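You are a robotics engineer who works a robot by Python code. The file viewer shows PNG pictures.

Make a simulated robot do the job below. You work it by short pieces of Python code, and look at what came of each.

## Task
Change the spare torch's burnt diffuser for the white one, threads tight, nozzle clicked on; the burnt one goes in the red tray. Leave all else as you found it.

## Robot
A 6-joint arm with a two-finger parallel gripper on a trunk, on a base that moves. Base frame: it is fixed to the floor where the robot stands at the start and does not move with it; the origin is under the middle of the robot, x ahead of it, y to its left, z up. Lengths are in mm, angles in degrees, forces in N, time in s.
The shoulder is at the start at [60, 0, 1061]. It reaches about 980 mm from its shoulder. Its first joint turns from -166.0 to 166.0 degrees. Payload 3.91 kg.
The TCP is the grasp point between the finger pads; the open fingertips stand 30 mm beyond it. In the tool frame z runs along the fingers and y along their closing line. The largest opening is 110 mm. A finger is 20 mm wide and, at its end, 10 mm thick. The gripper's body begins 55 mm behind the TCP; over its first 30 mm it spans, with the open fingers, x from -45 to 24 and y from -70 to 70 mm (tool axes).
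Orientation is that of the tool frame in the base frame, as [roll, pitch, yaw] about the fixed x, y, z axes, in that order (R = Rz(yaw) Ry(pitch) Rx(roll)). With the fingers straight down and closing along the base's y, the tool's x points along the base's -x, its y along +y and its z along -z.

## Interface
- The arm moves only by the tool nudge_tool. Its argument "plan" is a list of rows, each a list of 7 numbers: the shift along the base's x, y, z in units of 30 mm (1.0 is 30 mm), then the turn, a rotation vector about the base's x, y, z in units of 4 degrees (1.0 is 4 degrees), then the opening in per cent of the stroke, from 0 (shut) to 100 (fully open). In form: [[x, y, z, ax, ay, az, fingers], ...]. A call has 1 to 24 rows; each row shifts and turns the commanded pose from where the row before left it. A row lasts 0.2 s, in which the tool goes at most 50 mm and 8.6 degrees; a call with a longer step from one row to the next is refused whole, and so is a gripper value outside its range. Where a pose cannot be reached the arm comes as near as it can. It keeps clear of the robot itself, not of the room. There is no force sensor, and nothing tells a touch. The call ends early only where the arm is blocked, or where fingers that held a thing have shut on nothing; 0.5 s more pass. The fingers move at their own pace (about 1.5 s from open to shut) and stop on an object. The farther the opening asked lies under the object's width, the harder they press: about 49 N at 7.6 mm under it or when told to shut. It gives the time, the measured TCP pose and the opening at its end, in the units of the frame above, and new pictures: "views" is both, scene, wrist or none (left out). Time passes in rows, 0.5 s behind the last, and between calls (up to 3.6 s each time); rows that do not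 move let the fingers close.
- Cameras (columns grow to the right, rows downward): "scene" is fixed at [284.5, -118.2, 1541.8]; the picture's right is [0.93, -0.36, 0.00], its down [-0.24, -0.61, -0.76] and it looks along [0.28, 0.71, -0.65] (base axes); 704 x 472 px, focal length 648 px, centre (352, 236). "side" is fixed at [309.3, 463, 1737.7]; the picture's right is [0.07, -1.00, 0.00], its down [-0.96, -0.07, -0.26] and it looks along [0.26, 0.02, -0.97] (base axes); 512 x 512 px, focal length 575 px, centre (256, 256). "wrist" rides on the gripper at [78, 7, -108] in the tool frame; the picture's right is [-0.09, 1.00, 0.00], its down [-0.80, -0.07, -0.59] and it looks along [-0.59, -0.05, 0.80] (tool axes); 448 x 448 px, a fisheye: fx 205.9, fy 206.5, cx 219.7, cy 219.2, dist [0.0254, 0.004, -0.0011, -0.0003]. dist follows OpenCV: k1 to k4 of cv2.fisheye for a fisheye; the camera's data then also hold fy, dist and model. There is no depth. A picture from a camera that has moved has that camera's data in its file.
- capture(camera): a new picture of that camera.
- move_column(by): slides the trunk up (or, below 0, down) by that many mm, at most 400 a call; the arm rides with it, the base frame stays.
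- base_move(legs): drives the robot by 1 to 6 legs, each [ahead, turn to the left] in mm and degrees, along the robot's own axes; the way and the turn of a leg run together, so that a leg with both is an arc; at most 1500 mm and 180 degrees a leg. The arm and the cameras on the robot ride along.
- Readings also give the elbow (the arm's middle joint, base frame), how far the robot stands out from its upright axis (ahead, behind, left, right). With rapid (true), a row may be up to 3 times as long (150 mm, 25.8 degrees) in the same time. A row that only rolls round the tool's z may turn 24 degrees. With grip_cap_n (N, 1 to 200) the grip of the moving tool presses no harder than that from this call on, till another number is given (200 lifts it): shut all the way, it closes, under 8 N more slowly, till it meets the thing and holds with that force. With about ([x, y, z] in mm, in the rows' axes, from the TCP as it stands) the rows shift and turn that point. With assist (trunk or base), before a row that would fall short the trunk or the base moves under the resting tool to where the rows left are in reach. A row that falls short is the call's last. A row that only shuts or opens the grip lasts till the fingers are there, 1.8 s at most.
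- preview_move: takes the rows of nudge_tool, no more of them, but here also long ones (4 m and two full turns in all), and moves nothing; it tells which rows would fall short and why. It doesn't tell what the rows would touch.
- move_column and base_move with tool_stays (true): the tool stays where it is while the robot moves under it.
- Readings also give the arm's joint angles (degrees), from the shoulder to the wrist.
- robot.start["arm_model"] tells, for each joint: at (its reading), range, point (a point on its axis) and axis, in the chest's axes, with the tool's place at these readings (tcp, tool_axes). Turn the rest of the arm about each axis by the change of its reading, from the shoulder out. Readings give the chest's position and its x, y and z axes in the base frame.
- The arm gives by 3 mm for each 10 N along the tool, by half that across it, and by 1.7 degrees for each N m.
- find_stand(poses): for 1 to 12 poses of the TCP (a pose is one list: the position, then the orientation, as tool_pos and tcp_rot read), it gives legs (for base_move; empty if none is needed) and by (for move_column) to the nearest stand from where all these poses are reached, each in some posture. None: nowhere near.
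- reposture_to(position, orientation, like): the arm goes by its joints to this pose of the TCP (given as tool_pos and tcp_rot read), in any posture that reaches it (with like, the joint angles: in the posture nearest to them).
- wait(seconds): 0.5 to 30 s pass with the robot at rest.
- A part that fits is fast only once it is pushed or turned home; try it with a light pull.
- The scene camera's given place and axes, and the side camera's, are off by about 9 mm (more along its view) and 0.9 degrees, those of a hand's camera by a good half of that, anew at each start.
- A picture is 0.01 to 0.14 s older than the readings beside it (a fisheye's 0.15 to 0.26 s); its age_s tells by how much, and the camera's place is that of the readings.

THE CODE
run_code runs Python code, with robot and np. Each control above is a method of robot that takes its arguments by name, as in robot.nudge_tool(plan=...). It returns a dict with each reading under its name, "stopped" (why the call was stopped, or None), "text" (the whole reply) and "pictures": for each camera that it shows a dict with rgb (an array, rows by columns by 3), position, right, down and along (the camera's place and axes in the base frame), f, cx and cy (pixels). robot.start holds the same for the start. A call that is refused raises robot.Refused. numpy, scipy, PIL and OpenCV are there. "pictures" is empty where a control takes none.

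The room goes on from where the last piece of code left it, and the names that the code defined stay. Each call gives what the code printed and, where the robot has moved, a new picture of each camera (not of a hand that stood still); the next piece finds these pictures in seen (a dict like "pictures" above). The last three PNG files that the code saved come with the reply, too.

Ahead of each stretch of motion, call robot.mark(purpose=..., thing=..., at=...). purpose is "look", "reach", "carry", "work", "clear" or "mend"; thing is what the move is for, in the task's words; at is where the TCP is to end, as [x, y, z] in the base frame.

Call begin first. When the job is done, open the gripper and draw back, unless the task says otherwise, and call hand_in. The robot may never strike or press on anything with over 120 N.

Request:
begin()

```text
The code runs in /workdir/runs/start0.
clock: 0.0
tool_pos: [331.8, 272.7, 1123.9]
tcp_rot: [180.0, 0.1, 179.9]
finger_gap: 110.3
joint angles: [-45.1, -0.2, 0.0, 117.0, 0.0, 63.3, 45.1]
elbow: [83.3, 29.4, 1462.6]
trunk travel left (down, up): [-486.0, 124.0]
robot x, y, heading: [-2.1, -0.6, -0.0]
stands out: [387.0, 260.0, 342.0, 263.0]
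chest position: [0.1, -0.6, 1060.6]
chest axes: [[1.0, -0.0001, 0.0], [0.0001, 1.0, 0.0], [0.0, 0.0, 1.0]]
at 0 s; pictures: scene, wrist, side
```

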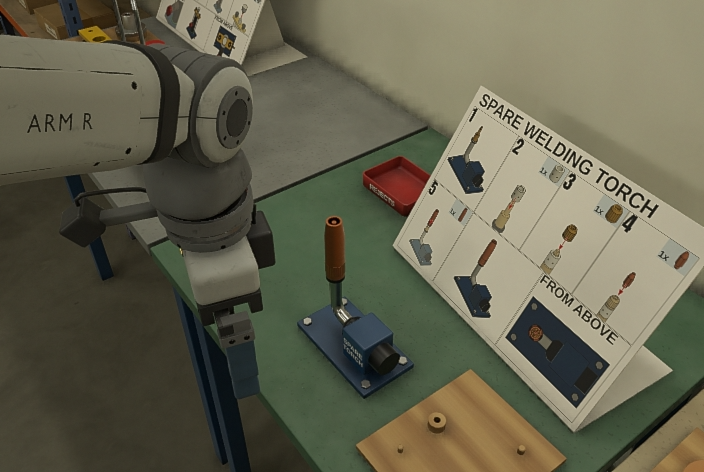

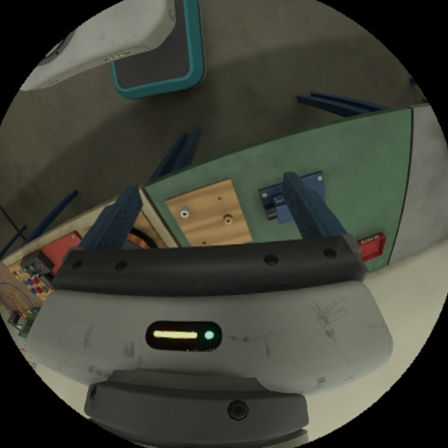

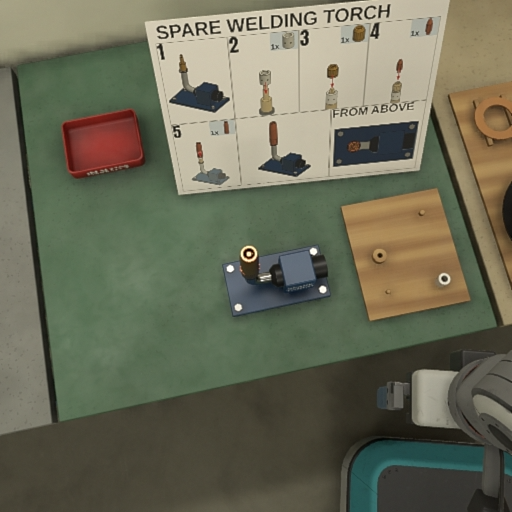

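```python
from PIL import Image
import cv2, json
S=robot.start
print({k:v for k,v in S.items() if k not in('pictures','text')})
for k,p in S['pictures'].items():
    print(k,{a:b for a,b in p.items() if a!='rgb'},p['rgb'].shape)
def crop(p,box,sc,name):
    im=Image.fromarray(p['rgb'] if isinstance(p,dict) else p).crop(box)
    im=im.resize((int(im.width*sc),int(im.height*sc)),Image.LANCZOS); im.save(name)
crop(S['pictures']['scene'],(380,70,704,440),3.5,'a.png')
crop(S['pictures']['side'],(135,0,460,205),4,'b.png')
crop(S['pictures']['side'],(205,170,485,335),4.5,'c.png')
```

```text
{'stopped': None, 'clock': 0.0, 'tool_pos': [331.8, 272.7, 1123.9], 'tcp_rot': [180.0, 0.1, 179.9], 'finger_gap': 110.3, 'joint angles': [-45.1, -0.2, 0.0, 117.0, 0.0, 63.3, 45.1], 'elbow': [83.3, 29.4, 1462.6], 'trunk travel left (down, up)': [-486.0, 124.0], 'robot x, y, heading': [-2.1, -0.6, -0.0], 'stands out': [387.0, 260.0, 342.0, 263.0], 'chest position': [0.1, -0.6, 1060.6], 'chest axes': [[1.0, -0.0001, 0.0], [0.0001, 1.0, 0.0], [0.0, 0.0, 1.0]], 'arm_model': {'at': [-45.13, -0.25, 0.0, 116.98, 0.0, 63.27, 45.12], 'range': [[-164.0, 164.0], [-84.0, 118.0], [0.0, 0.0], [2.0, 147.0], [-164.0, 164.0], [-115.0, 115.0], [-172.0, 172.0]], 'point': [[60.0, 0.0, -159.8], [60.0, -0.1, 0.2], [59.6, -0.4, 120.2], [85.4, 25.5, 400.3], [172.0, 112.5, 380.8], [330.6, 271.7, 267.6], [330.6, 271.7, 197.6]], 'axis': [[0.0, 0.0, -1.0], [-0.7087, 0.7055, 0.0], [0.0, 0.0, 0.0], [-0.7087, 0.7055, 0.0], [0.6301, 0.6329, -0.4498], [-0.7087, 0.7055, 0.0], [0.0, 0.0, -1.0]], 'slides': [False, False, False, False, False, False, False], 'tcp': [330.6, 271.7, 62.6], 'tool_axes': [[-1.0, 0.0, 0.0], [0.0, 1.0, 0.0], [0.0, 0.0, -1.0]]}}
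scene {'position': array([ 284.5, -118.2, 1541.8]), 'right': array([ 0.9321, -0.3621,  0.    ]), 'down': array([-0.2354, -0.606 , -0.7598]), 'along': array([ 0.2751,  0.7083, -0.6501]), 'f': 648.4, 'cx': 352.0, 'cy': 236.0, 'age_s': 0.049} (472, 704, 3)
wrist {'position': array([ 253.4,  277.6, 1231.7]), 'right': array([8.700e-02, 9.962e-01, 4.000e-04]), 'down': array([ 0.8018, -0.0703,  0.5934]), 'along': array([ 0.5912, -0.0513, -0.8048]), 'f': 205.9, 'cx': 219.7, 'cy': 219.2, 'fy': 206.5, 'dist': array([ 0.0254,  0.004 , -0.0011, -0.0003]), 'model': 'fisheye', 'age_s': 0.164} (448, 448, 3)
side {'position': array([ 309.3,  463. , 1737.7]), 'right': array([ 0.075 , -0.9972,  0.    ]), 'down': array([-0.9631, -0.0724, -0.2591]), 'along': array([ 0.2584,  0.0194, -0.9658]), 'f': 575.1, 'cx': 256.0, 'cy': 256.0, 'age_s': 0.03} (512, 512, 3)
at 0 s; pictures: a.png, b.png, c.png
```

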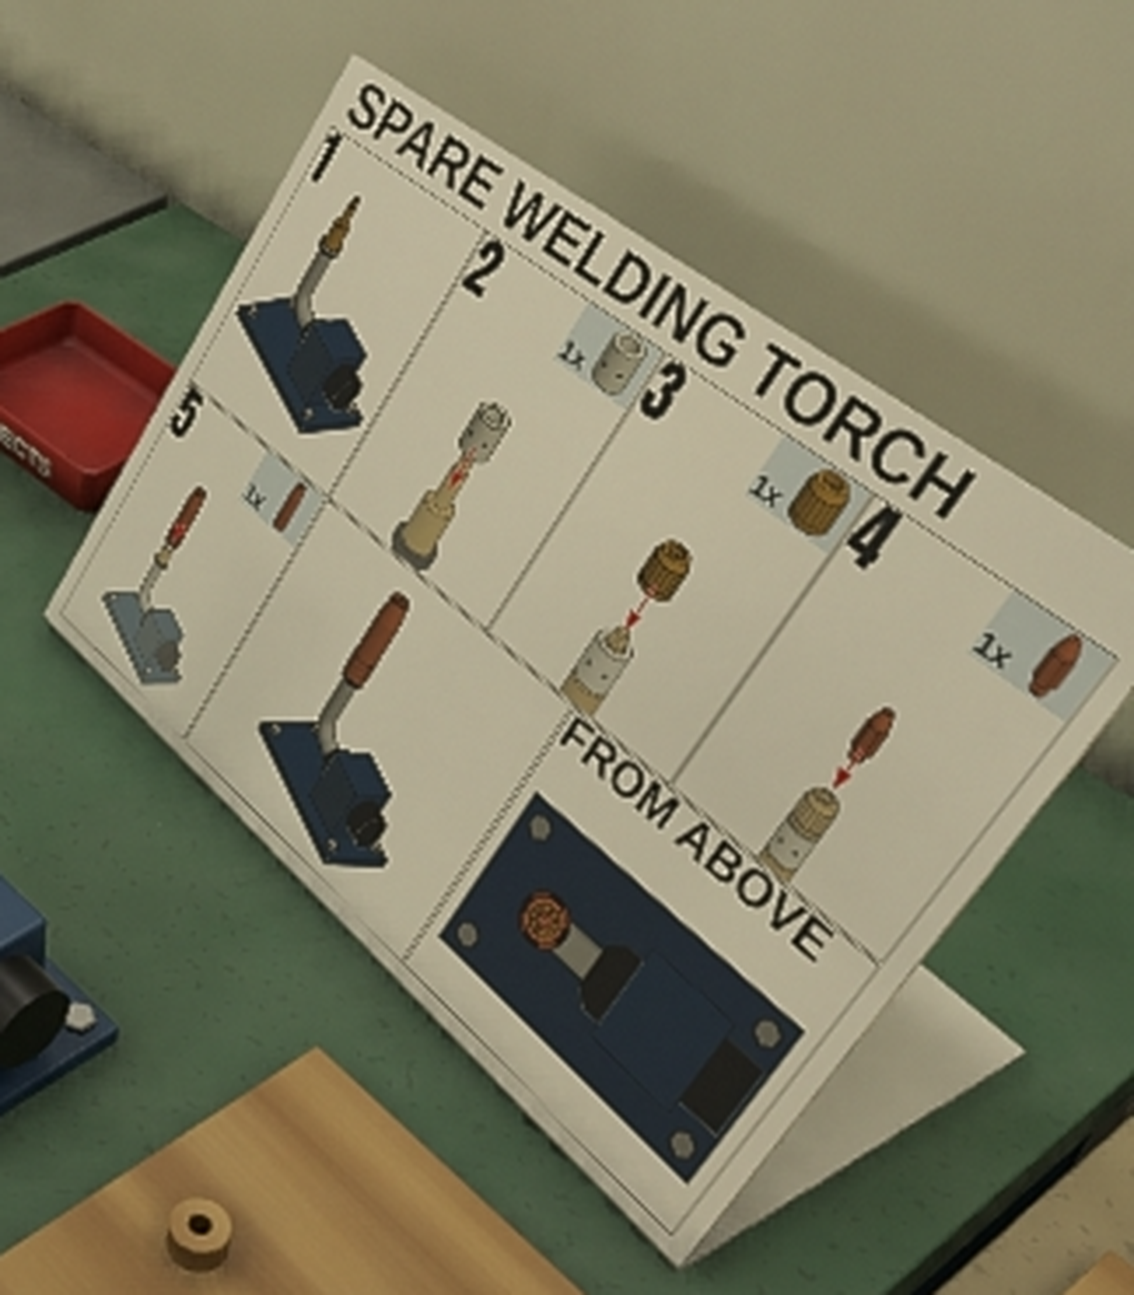

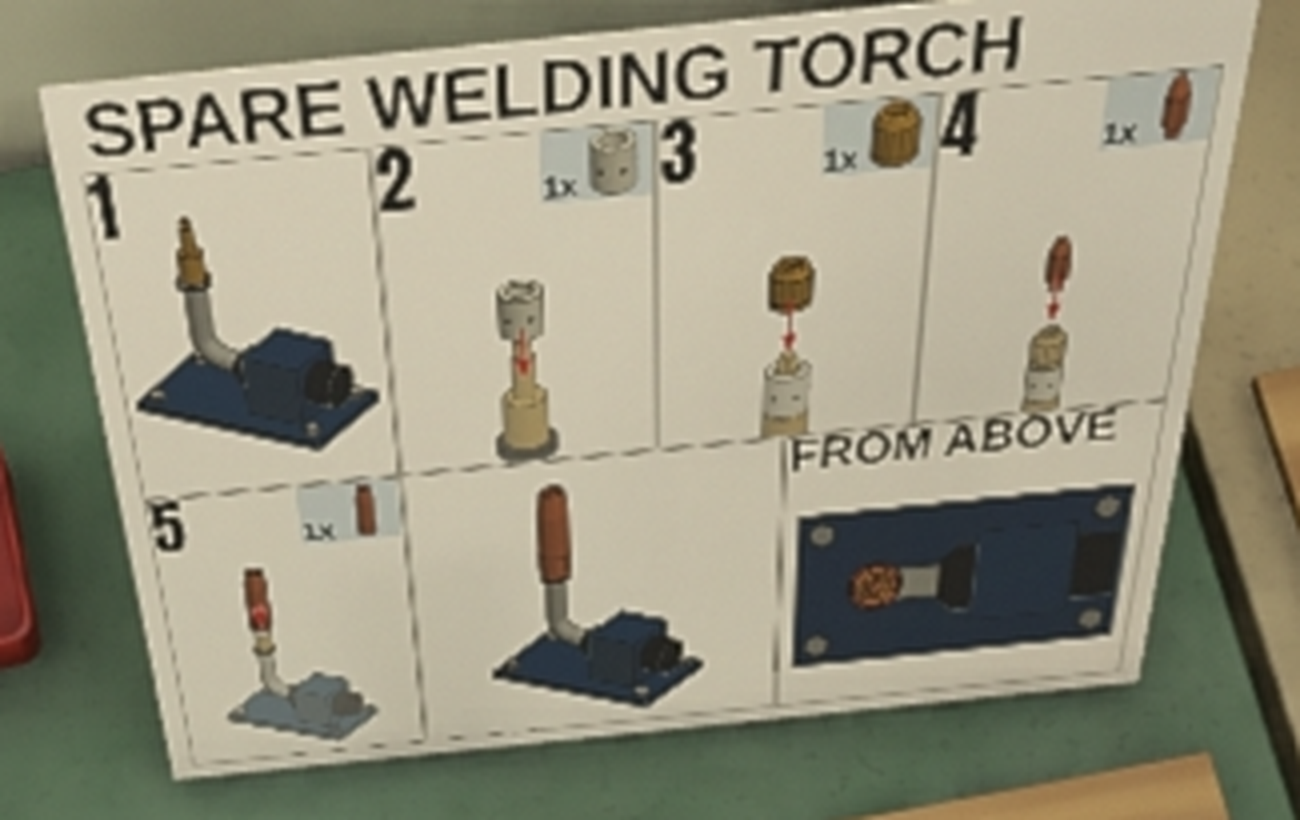

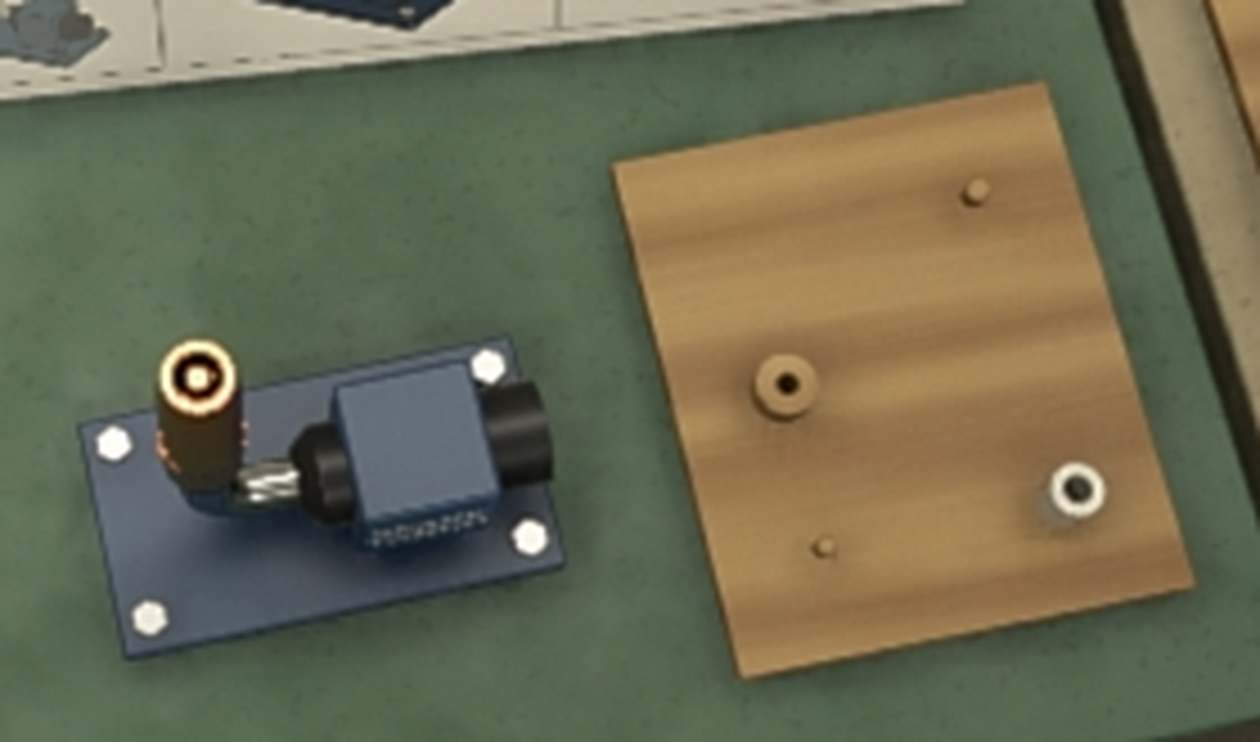

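```python
def avgcap(cam,n=6):
    ps=[robot.capture(camera=cam)['pictures'][cam] for i in range(n)]
    p=dict(ps[-1]); p['f32']=np.mean([q['rgb'].astype(np.float32) for q in ps],0); p['rgb']=np.clip(p['f32']+.5,0,255).astype(np.uint8)
    return p
P0={c:avgcap(c) for c in('scene','side','wrist')}
r=robot.capture(camera='scene'); print(r['text'])
from PIL import ImageDraw
def zoom(p,box,sc,name=None,pts=None,grid=10,gain=1.0):
    a=p['rgb'] if isinstance(p,dict) else p
    a=np.clip(a.astype(float)*gain,0,255).astype(np.uint8)
    im=Image.fromarray(a).crop(box)
    im=im.resize((int(im.width*sc),int(im.height*sc)),Image.BICUBIC)
    d=ImageDraw.Draw(im)
    if grid:
        for x in range((box[0]//grid+1)*grid,box[2],grid):
            X=(x-box[0])*sc; d.line([(X,0),(X,8)],fill='yellow'); d.text((X+2,8),str(x),fill='yellow')
        for y in range((box[1]//grid+1)*grid,box[3],grid):
            Y=(y-box[1])*sc; d.line([(0,Y),(8,Y)],fill='yellow'); d.text((10,Y-4),str(y),fill='yellow')
    if pts is not None:
        for q in pts:
            X=(q[0]-box[0])*sc;Y=(q[1]-box[1])*sc
            d.ellipse([X-1.5,Y-1.5,X+1.5,Y+1.5],fill='cyan')
    if name: im.save(name)
    return im
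zoom(P0['scene'],(280,200,440,410),6,'a.png',gain=1.4)
zoom(P0['scene'],(340,350,590,472),5,'b.png',gain=1.3)
zoom(P0['wrist'],(150,150,400,280),5.5,'c.png',gain=1.3)
```

```text
taken
at 0 s; pictures: a.png, b.png, c.png
```

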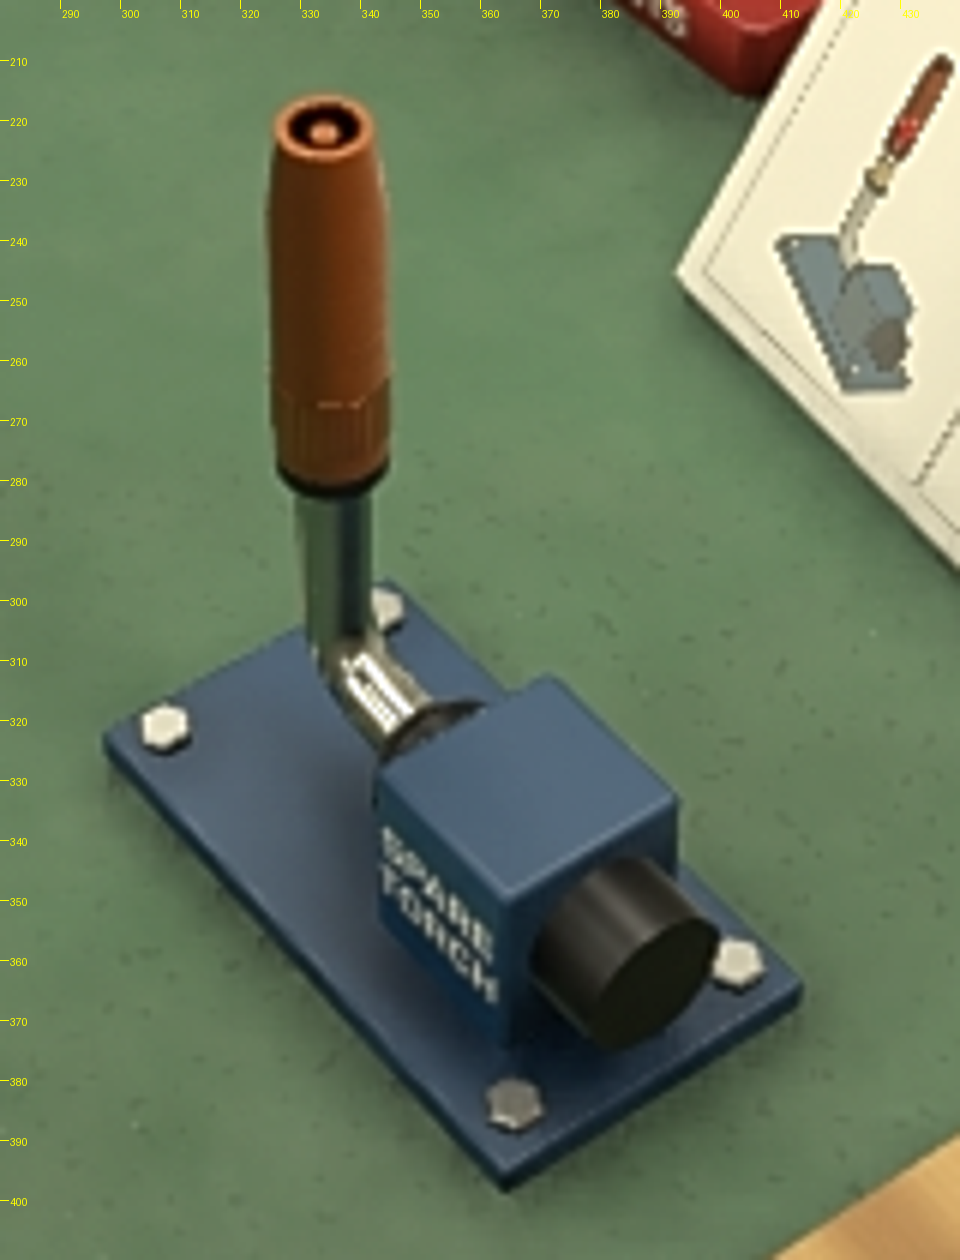

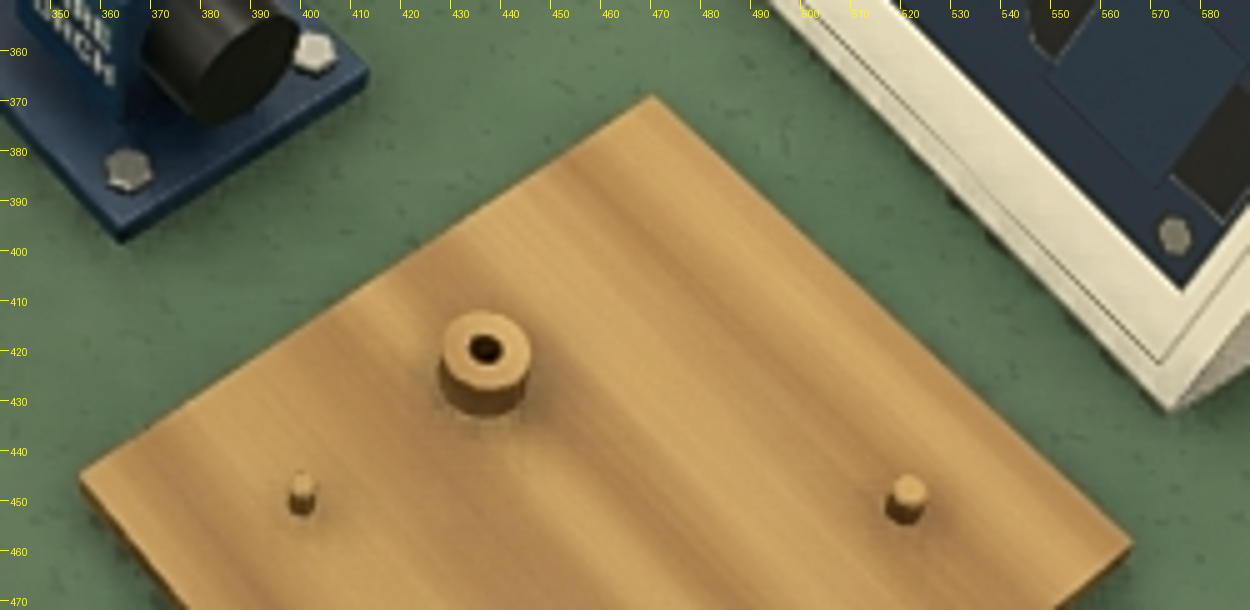

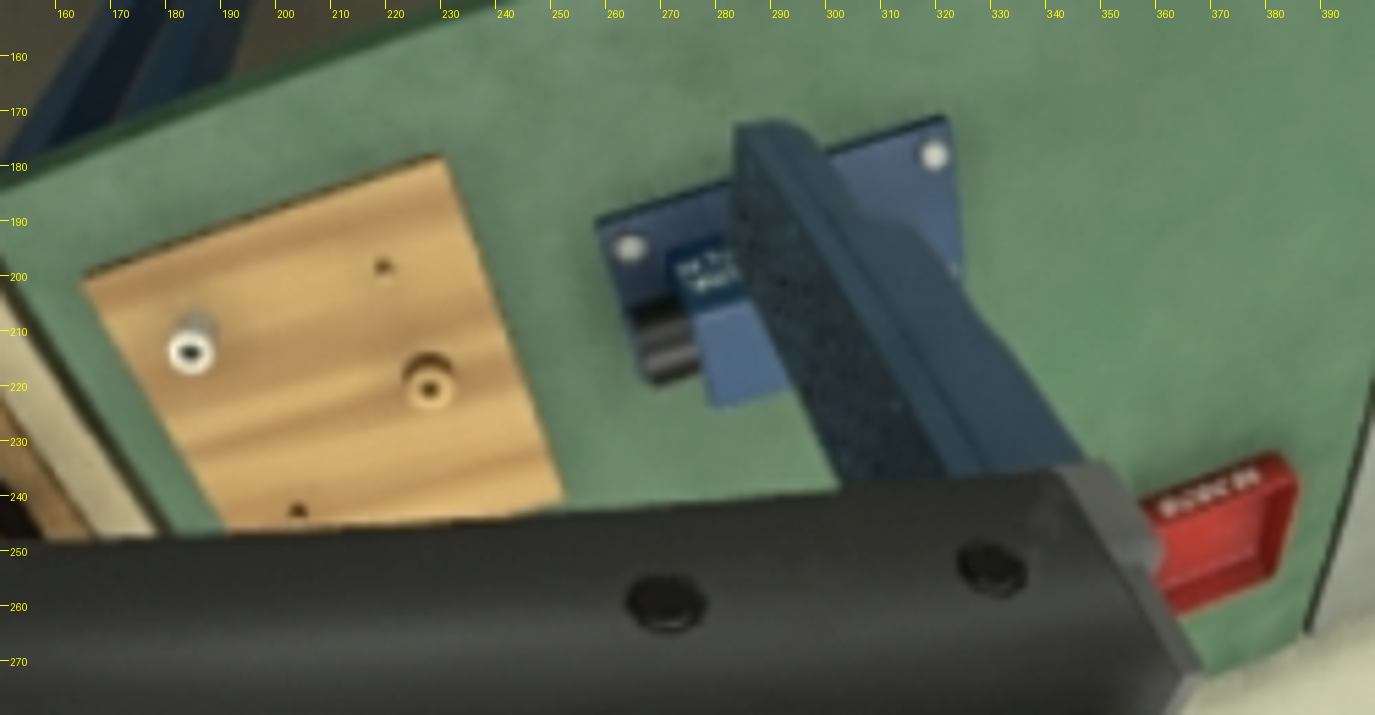

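```python
zoom(P0['side'],(210,230,340,325),10,'a.png',gain=1.1)
zoom(P0['side'],(335,180,480,330),8,'b.png',gain=1.1)
a=zoom(P0['side'],(365,340,500,450),6,gain=1.5); b=zoom(P0['scene'],(180,270,290,410),6,gain=2.0)
im=Image.new('RGB',(a.width+b.width,max(a.height,b.height))); im.paste(a,(0,0)); im.paste(b,(a.width,0)); im.save('c.png')
```

```text
at 0 s; pictures: a.png, b.png, c.png
```

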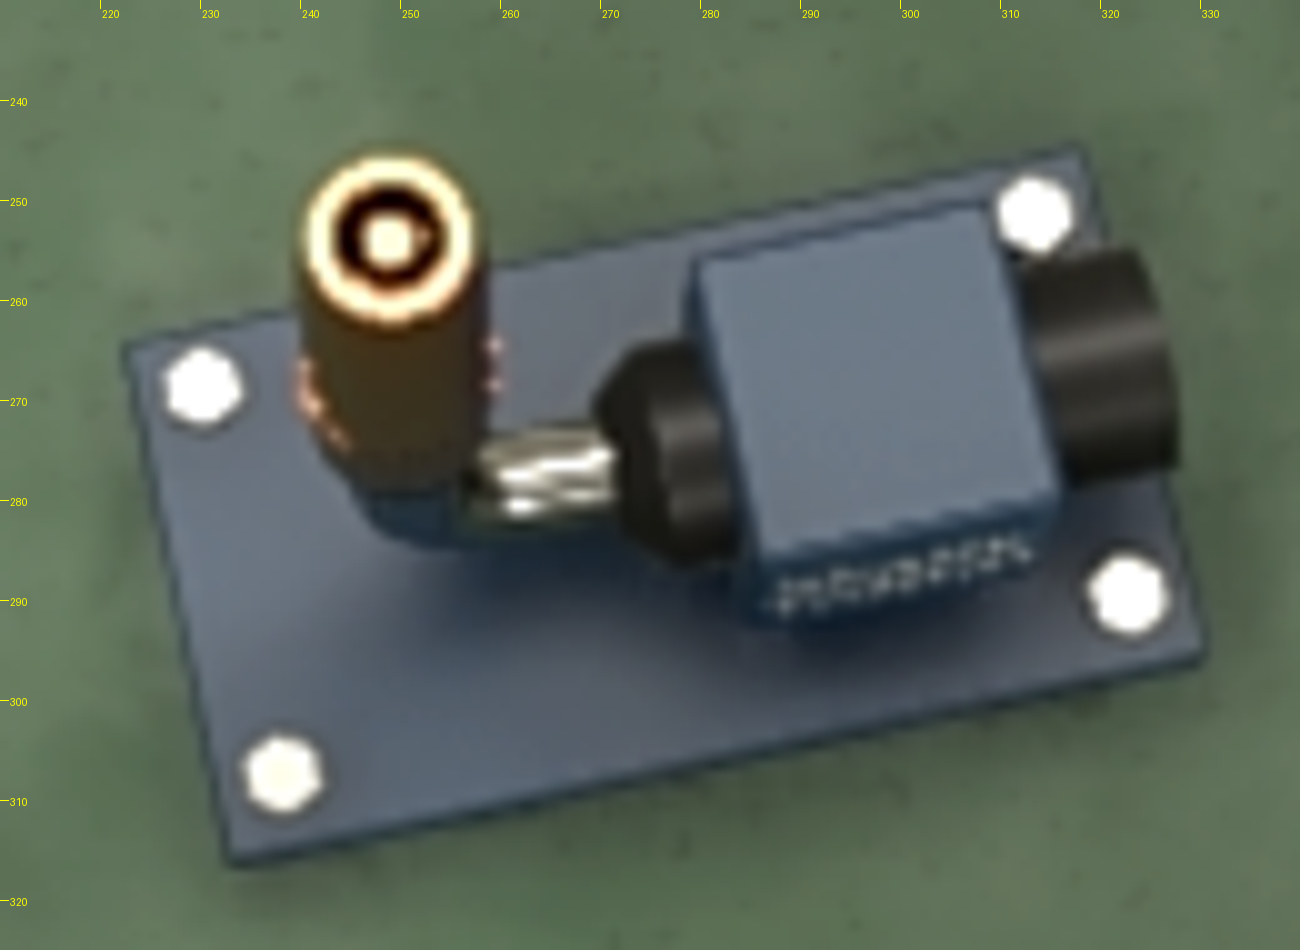

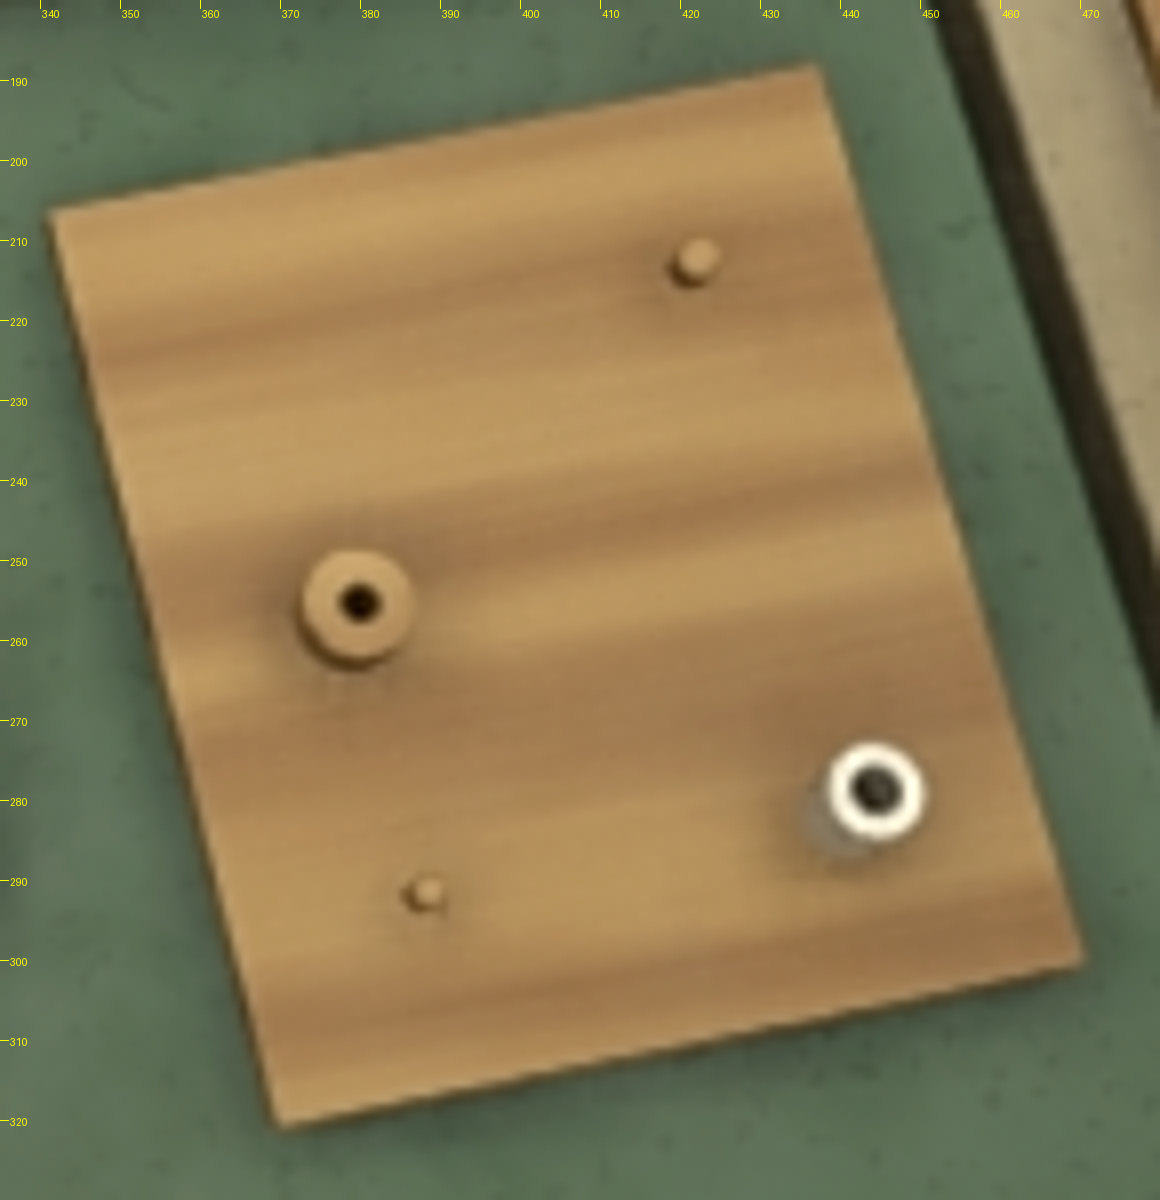

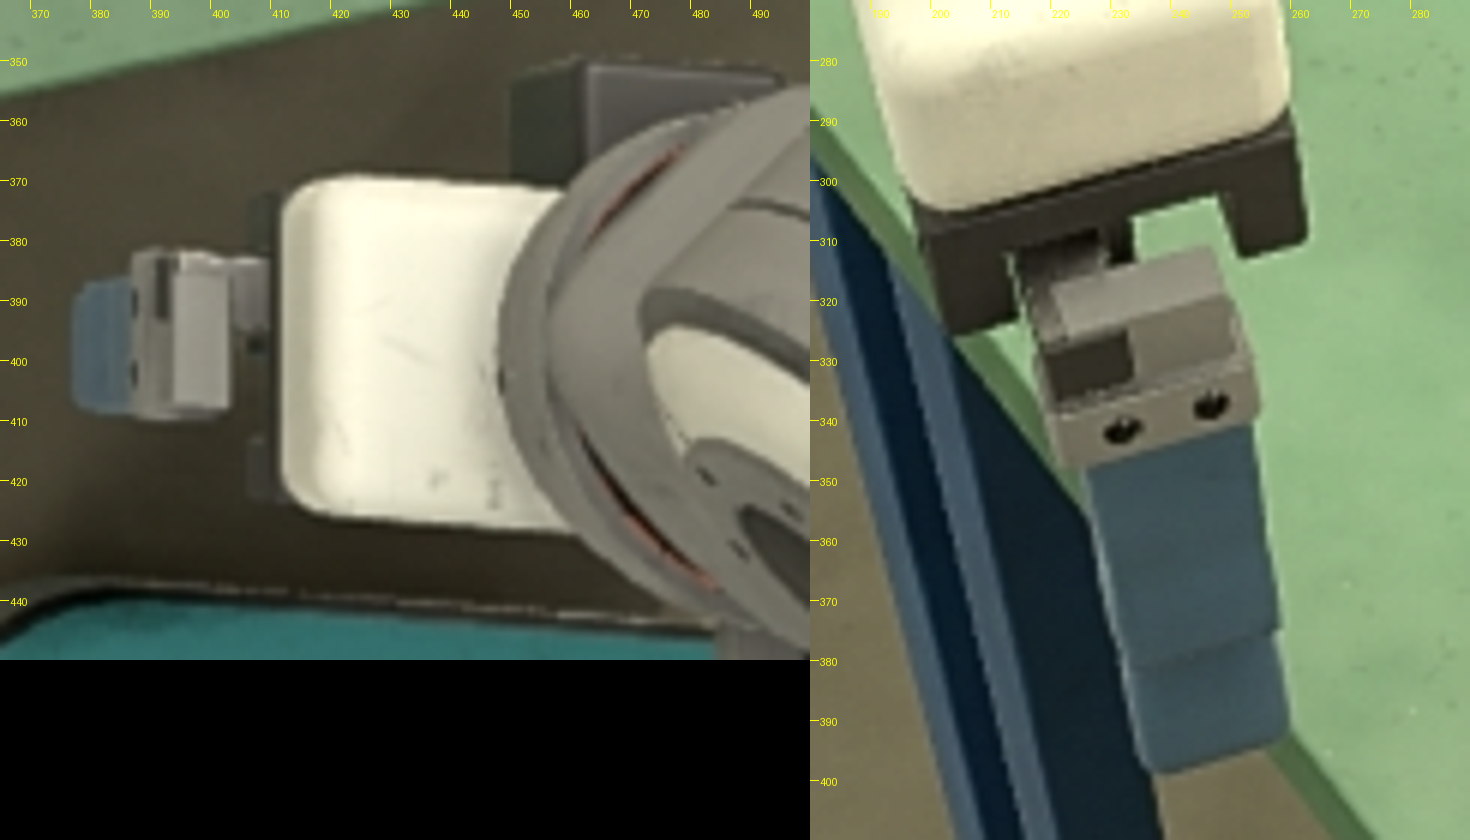

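```python
from scipy.spatial.transform import Rotation as Rot
from scipy.optimize import least_squares
def camM(p):
    M=np.array([p['right'],p['down'],p['along']],float); u,s,v=np.linalg.svd(M); return u@v
CAL={'scene':np.zeros(6),'side':np.zeros(6),'wrist':np.zeros(6)}
def campose(p,cal):
    M=camM(p); pos=np.array(p['position'],float)+M.T@cal[:3]
    return Rot.from_rotvec(np.radians(cal[3:])).as_matrix()@M,pos
def kind(p): return 'wrist' if 'dist' in p else ('scene' if p['cx']>300 else 'side')
def proj(p,X,cal=None):
    if cal is None: cal=CAL[kind(p)]
    M,pos=campose(p,cal); v=(np.asarray(X,float)-pos)@M.T
    if 'dist' in p:
        r=np.hypot(v[...,0],v[...,1]); th=np.arctan2(r,v[...,2]); k=p['dist']
        td=th*(1+k[0]*th**2+k[1]*th**4+k[2]*th**6+k[3]*th**8); s=td/np.maximum(r,1e-9)
        return np.stack([p['cx']+.5+p['f']*s*v[...,0],p['cy']+.5+p['fy']*s*v[...,1]],-1)
    return np.stack([p['cx']+p['f']*v[...,0]/v[...,2],p['cy']+p['f']*v[...,1]/v[...,2]],-1)
def ray(p,uv,cal=None):
    if cal is None: cal=CAL[kind(p)]
    M,pos=campose(p,cal)
    if 'dist' in p:
        a=(uv[0]-p['cx']-.5)/p['f'];b=(uv[1]-p['cy']-.5)/p['fy'];td=np.hypot(a,b);th=td;k=p['dist']
        for i in range(20): th=td/(1+k[0]*th**2+k[1]*th**4+k[2]*th**6+k[3]*th**8)
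        d=np.array([a/td*np.sin(th),b/td*np.sin(th),np.cos(th)])
    else:
        d=np.array([(uv[0]-p['cx'])/p['f'],(uv[1]-p['cy'])/p['f'],1]); d/=np.linalg.norm(d)
    return pos,M.T@d
def atz(p,uv,z):
    o,d=ray(p,uv); return o+d*(z-o[2])/d[2]
def tri(obs):
    A=np.zeros((3,3));b=np.zeros(3)
    for p,uv in obs:
        o,d=ray(p,uv);Q=np.eye(3)-np.outer(d,d);A+=Q;b+=Q@o
    return np.linalg.solve(A,b)
sc,sd,wr=P0['scene'],P0['side'],P0['wrist']
OBS={
'noz':[(sc,(334.0,221.3)),(sd,(248.9,253.7))],
'B1':[(sc,(307.5,321.0)),(sd,(238.3,307.3)),(wr,(319.9,178.3))],
'B2':[(sc,(343.5,301.2)),(sd,(230.3,268.5))],
'B3':[(sc,(403.0,360.0)),(sd,(313.4,251.3))],
'B4':[(sc,(365.8,383.7)),(sd,(322.8,289.4)),(wr,(264.7,195.0))],
'C1':[(sc,(470.6,368.8)),(sd,(341.0,206.3)),(wr,(252.7,240.4))],
'C2':[(sc,(566.8,458.6)),(sd,(437.4,187.9))],
'C3':[(sc,(355.8,445.2)),(sd,(369.6,321.1)),(wr,(230.5,178.1))],
'C4':[(sd,(470.6,300.0)),(wr,(164.8,200.5))],
'sock':[(sc,(437.2,419.7)),(sd,(380.0,255.3)),(wr,(228.1,220.7))],
'pegB':[(sc,(522,448.2)),(sd,(422.4,211.9))],
'pegS':[(sc,(400.4,446.8)),(sd,(388.7,291.3))],
'white':[(sd,(444.6,278.8)),(wr,(184.7,214.0))],
'K1':[(sc,(364.5,349.3)),(sd,(315.8,279.2))],
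'K2':[(sc,(392.8,333.2)),(sd,(308.4,250.7)),(wr,(279.6,224.5))],
'K3':[(sc,(371.3,312.3)),(sd,(279.7,256.2))],
}
PT={}
def BA(extra=None,verbose=True):
    names=list(OBS); x0=np.concatenate([CAL['scene'],CAL['side'],CAL['wrist']]+[tri(OBS[n]) for n in names])
    def res(x):
        c={'scene':x[:6],'side':x[6:12],'wrist':x[12:18]}; P={n:x[18+3*i:21+3*i] for i,n in enumerate(names)}
        r=[c['scene']/[5,5,8,.55,.55,.55],c['side']/[5,5,8,.55,.55,.55],c['wrist']/[2.7,2.7,4,.3,.3,.3]]
        for n in names:
            for p,uv in OBS[n]: r.append((proj(p,P[n],c[kind(p)])-uv)/0.35)
        for g in(['B1','B2','B3','B4'],['C1','C2','C3','C4'],['K1','K2','K3']):
            z=np.array([P[n][2] for n in g]); r.append((z-z.mean())/0.1)
        if extra: r+=extra(c,P)
        return np.concatenate([np.ravel(a) for a in r])
    s=least_squares(res,x0,loss='soft_l1',f_scale=2); x=s.x
    CAL.update(scene=x[:6],side=x[6:12],wrist=x[12:18]); sg=np.sqrt(np.diag(np.linalg.inv(s.jac.T@s.jac)))
    for i,n in enumerate(names):
        PT[n]=x[18+3*i:21+3*i]
        if verbose: print(n,PT[n].round(1),sg[18+3*i:21+3*i].round(1),[float(np.linalg.norm(proj(p,PT[n])-uv).round(1)) for p,uv in OBS[n]])
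    print({k:v.round(2) for k,v in CAL.items()},sg[:18].round(2))
np.set_printoptions(suppress=True,linewidth=150)
BA()
print('finger tip -y outer',proj(sc,[[321.8,272.7-65,1093.9],[341.8,272.7-65,1093.9]]))
print('finger tip +y outer side',proj(sd,[[321.8,272.7+65,1093.9],[341.8,272.7+65,1093.9]]))
pts=[[331.8+a,272.7+b,1093.9] for a in(-10,10) for b in(-65,-55,55,65)]
print(proj(wr,pts))
zoom(wr,(70,160,350,270),5,'a.png',pts=proj(wr,pts),gain=1.8)
```

```text
noz [ 499.3  482.5 1008.6] [4.2 4.  5.2] [0.1, 0.1]
B1 [460.  500.1 813.4] [4.4 4.6 7.4] [0.0, 0.1, 0.1]
B2 [524.  517.8 813.4] [5.  4.8 7.4] [0.1, 0.1]
B3 [561.7 382.2 813.4] [5.2 3.8 7.4] [0.1, 0.1]
B4 [498.  364.4 813.4] [4.5 3.6 7.4] [0.1, 0.1, 0.1]
C1 [645.7 337.8 807.4] [6.  3.7 7.4] [0.1, 0.1, 0.2]
C2 [689.2 173.4 807.4] [6.5 3.8 7.4] [0.1, 0.2]
C3 [452.1 286.4 807.4] [4.1 3.4 7.4] [0.1, 0.1, 0.1]
C4 [496.7 122.4 807.4] [4.5 3.9 7.4] [0.1, 0.2]
sock [559.1 273.6 822.4] [5.  3.4 7.2] [0.0, 0.1, 0.1]
pegB [640.7 201.9 816.6] [5.9 3.6 7.4] [0.0, 0.0]
pegS [500.6 258.2 818. ] [4.5 3.4 7.3] [0.0, 0.1]
white [523.8 171.9 832.2] [4.8 3.6 7.6] [0.0, 0.0]
K1 [502.6 381.4 864.6] [4.4 3.6 6.7] [0.3, 0.3]
K2 [548.5 393.5 864.6] [4.9 3.7 6.7] [0.3, 0.6, 0.3]
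K3 [536.2 438.9 864.6] [4.8 4.  6.7] [0.1, 0.1]
{'scene': array([ 2.76,  0.21, -5.08,  0.64, -0.21, -0.13]), 'side': array([ 3.66,  2.59,  1.54,  0.38, -0.03, -0.72]), 'wrist': array([ 1.85, -0.07, -0.25,  0.06, -0.11,  0.16])} [3.84 3.82 5.86 0.25 0.28 0.24 4.48 3.75 5.88 0.26 0.3  0.28 2.68 2.51 3.52 0.26 0.27 0.25]
finger tip -y outer [[246.47408783 390.12519582]
 [269.72733589 382.82768987]]
finger tip +y outer side [[370.51588629 399.79288025]
 [370.74687589 380.92869358]]
[[137.63219248 191.64086114]
 [148.99268437 190.32359589]
 [290.85925798 179.63583114]
 [303.00436746 179.21415508]
 [144.39455574 212.26138855]
 [155.23591783 211.342994  ]
 [288.52992891 201.94279027]
 [300.00312152 201.2970865 ]]
at 0 s; pictures: a.png
```

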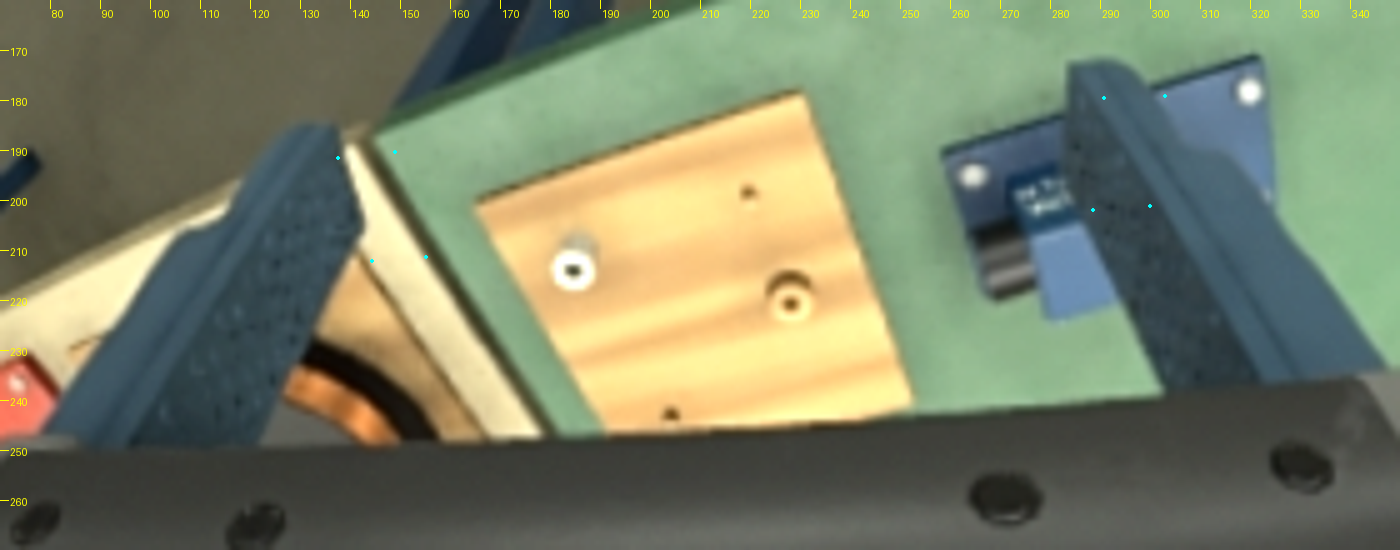

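```python
def side_by(ims,name):
    im=Image.new('RGB',(sum(a.width for a in ims),max(a.height for a in ims)));x=0
    for a in ims: im.paste(a,(x,0));x+=a.width
    im.save(name)
side_by([zoom(wr,(90,175,155,255),10,gain=2),zoom(wr,(272,165,337,245),10,gain=2)],'a.png')
side_by([zoom(sc,(215,335,275,410),11,gain=2),zoom(sd,(365,370,420,420),11,gain=1.8)],'b.png')
for i in range(3):
    r=robot.capture(camera='wrist'); print({k:v for k,v in r.items() if k!='pictures'}, r['pictures']['wrist']['position'])
```

```text
{'stopped': None, 'text': 'taken', 'taken': ''} [ 253.4  277.6 1231.7]
{'stopped': None, 'text': 'taken', 'taken': ''} [ 253.4  277.6 1231.7]
{'stopped': None, 'text': 'taken', 'taken': ''} [ 253.4  277.6 1231.7]
at 0 s; pictures: a.png, b.png
```

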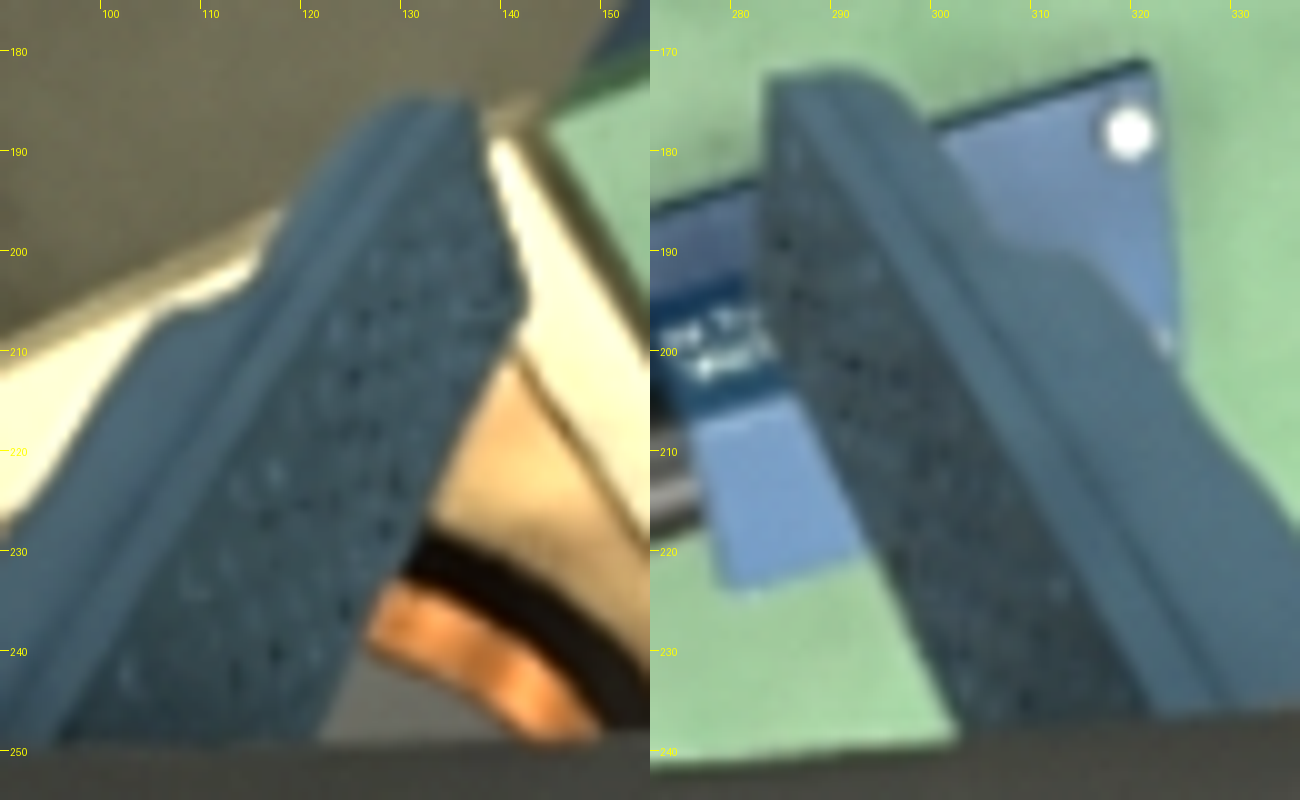

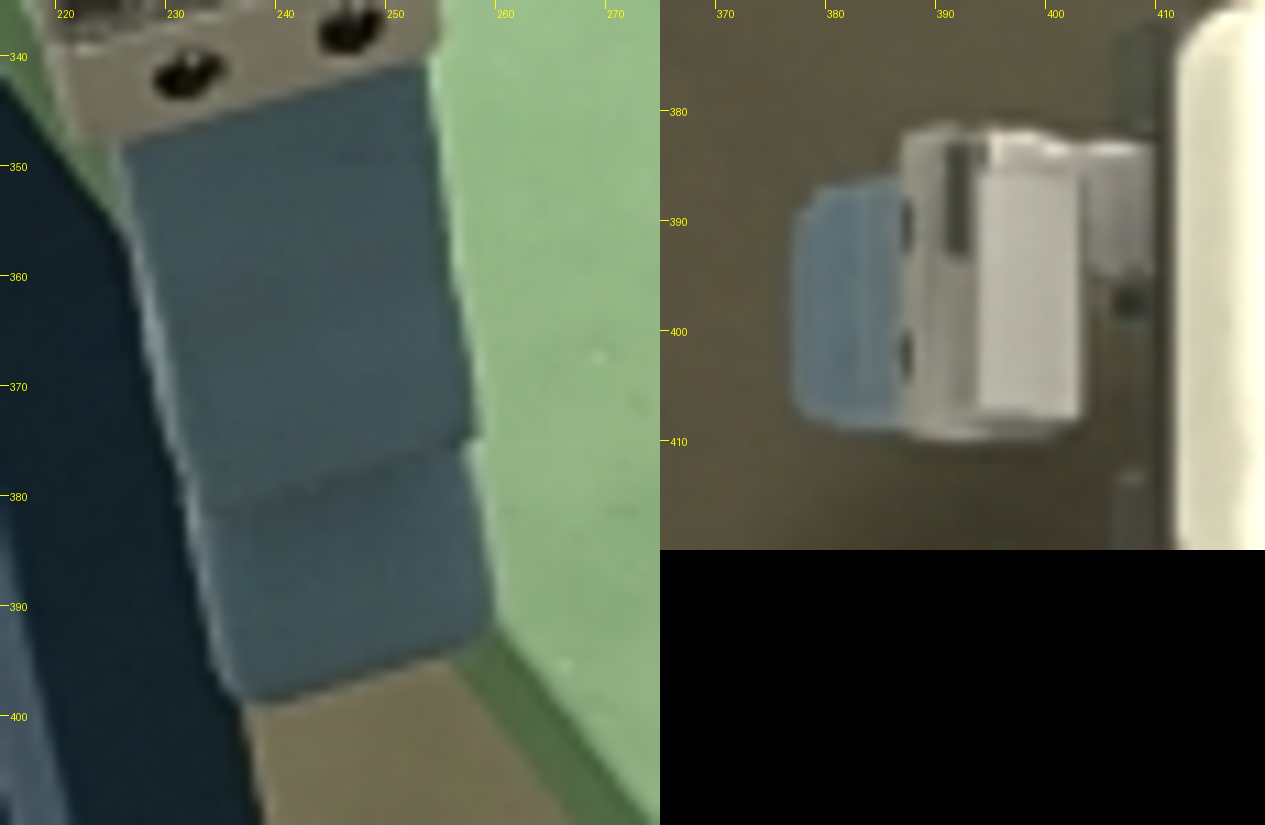

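```python
R0=np.diag([-1.,1,-1])
T0=np.array([331.0,271.3,1123.4])
Mw_tool=camM(wr)@R0   # camera axes in tool frame
print(Mw_tool.round(4))
a5=np.radians(5.0); el=np.arcsin(0.5934)
rt=np.array([-np.sin(a5),np.cos(a5),0]); al=np.array([-np.sin(el)*np.cos(a5),-np.sin(el)*np.sin(a5),np.cos(el)]); Mw_tool=np.array([rt,np.cross(al,rt),al]); print(Mw_tool.round(4))
Cw_tool=np.array([78,6.8,-108.])
def setw(p,T,R):
    p.setdefault('given',{k:np.array(p[k]) for k in('position','right','down','along')})
    p['position']=T+R@Cw_tool; M=Mw_tool@R.T; p['right'],p['down'],p['along']=M; p['T']=np.array(T);p['R']=np.array(R); return p
setw(wr,T0,R0)
FIX=[(wr,T0+R0@np.array(t),uv,s) for t,uv,s in[((-10,-55.1,30),(143.2,205.3),.6),((10,-55.1,30),(136.6,183.8),.6),((-10,55.1,30),(282.5,195.8),.6),((10,55.1,30),(283.4,171.8),.6)]]
FIX+=[(sc,T0+R0@np.array((10,-65,29)),(236.3,400.0),1.),(sc,T0+R0@np.array((-10,-65,29)),(260.8,393.0),1.),(sd,T0+R0@np.array((0,65,28)),(376.9,398.0),1.)]
def extra(c,P): return [(proj(p,X,c[kind(p)])-uv)/s for p,X,uv,s in FIX]
BA(extra)
for p,X,uv,s in FIX: print((proj(p,X)-uv).round(1))
def circ(c,r,z,n=40):
    a=np.linspace(0,2*np.pi,n,endpoint=False); return np.stack([c[0]+r*np.cos(a),c[1]+r*np.sin(a),np.full(n,z)],-1)
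N=PT['noz']
pts=np.vstack([circ(N,10.5,N[2]),circ(N,13,N[2]-20),circ(N,13,N[2]-92)])
zoom(sc,(300,205,380,330),9,'a.png',pts=proj(sc,pts),gain=1.4)
# tray & card
for nm,a,b in[('cardTL',(481,85.5),(145,21.5)),('cardBL',(392.5,245),(178.5,194.5)),('cardBR',(574,432),(419.5,170))]: print(nm,tri([(sc,a),(sd,b)]).round(0))
side_by([zoom(sd,(50,100,160,190),6),zoom(sc,(350,145,450,225),6,gain=1.4)],'b.png')
```

```text
[[-0.087   0.9962 -0.0004]
 [-0.8018 -0.0703 -0.5934]
 [-0.5912 -0.0513  0.8049]]
[[-0.0872  0.9962  0.    ]
 [-0.8018 -0.0702 -0.5934]
 [-0.5911 -0.0517  0.8049]]
noz [ 506.7  488.2 1007.8] [1.9 1.9 1.9] [0.1, 0.1]
B1 [468.1 506.7 811.7] [2.2 2.6 3.6] [0.1, 0.1, 0.1]
B2 [532.1 524.6 811.8] [2.7 2.8 3.6] [0.1, 0.1]
B3 [570.2 389.2 811.8] [2.8 1.9 3.6] [0.1, 0.1]
B4 [506.5 371.2 811.7] [2.3 1.7 3.6] [0.1, 0.1, 0.1]
C1 [654.2 345.  806. ] [3.5 1.9 3.6] [0.0, 0.1, 0.1]
C2 [698.  180.9 806. ] [3.9 1.9 3.6] [0.1, 0.2]
C3 [460.7 293.1 806. ] [1.9 1.4 3.5] [0.2, 0.2, 0.2]
C4 [505.6 129.8 806. ] [2.3 1.8 3.6] [0.1, 0.2]
sock [567.7 280.6 821.1] [2.6 1.5 3.4] [0.0, 0.1, 0.1]
pegB [649.5 209.3 815.4] [3.4 1.8 3.6] [0.0, 0.0]
pegS [509.3 265.1 816.6] [2.2 1.4 3.4] [0.0, 0.0]
white [532.5 178.9 830.5] [2.7 1.7 4.4] [0.0, 0.0]
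K1 [510.8 387.9 863.4] [2.1 1.7 2.9] [0.2, 0.3]
K2 [556.7 400.2 863.4] [2.5 1.8 2.9] [0.3, 0.6, 0.3]
K3 [544.3 445.4 863.4] [2.5 2.1 2.9] [0.1, 0.1]
{'scene': array([ 8.98, -5.04,  4.08,  0.68, -0.13,  0.01]), 'side': array([ 2.95, -1.18,  4.61,  0.12,  0.31, -0.63]), 'wrist': array([ 7.18,  3.04,  6.51,  0.4 , -0.36,  0.21])} [2.34 2.82 4.37 0.23 0.23 0.21 2.93 2.71 5.11 0.23 0.26 0.23 0.8  0.66 0.71 0.23 0.24 0.17]
[0.3 0.3]
[-0.  -0.1]
[-0.7 -0.3]
[ 0.4 -0. ]
[ 0.7 -0.1]
[ 0.1 -0.6]
[-0.   0.4]
cardTL [ 807.  649. 1063.]
cardBL [660. 625. 802.]
cardBR [731. 210. 803.]
at 0 s; pictures: a.png, b.png
```

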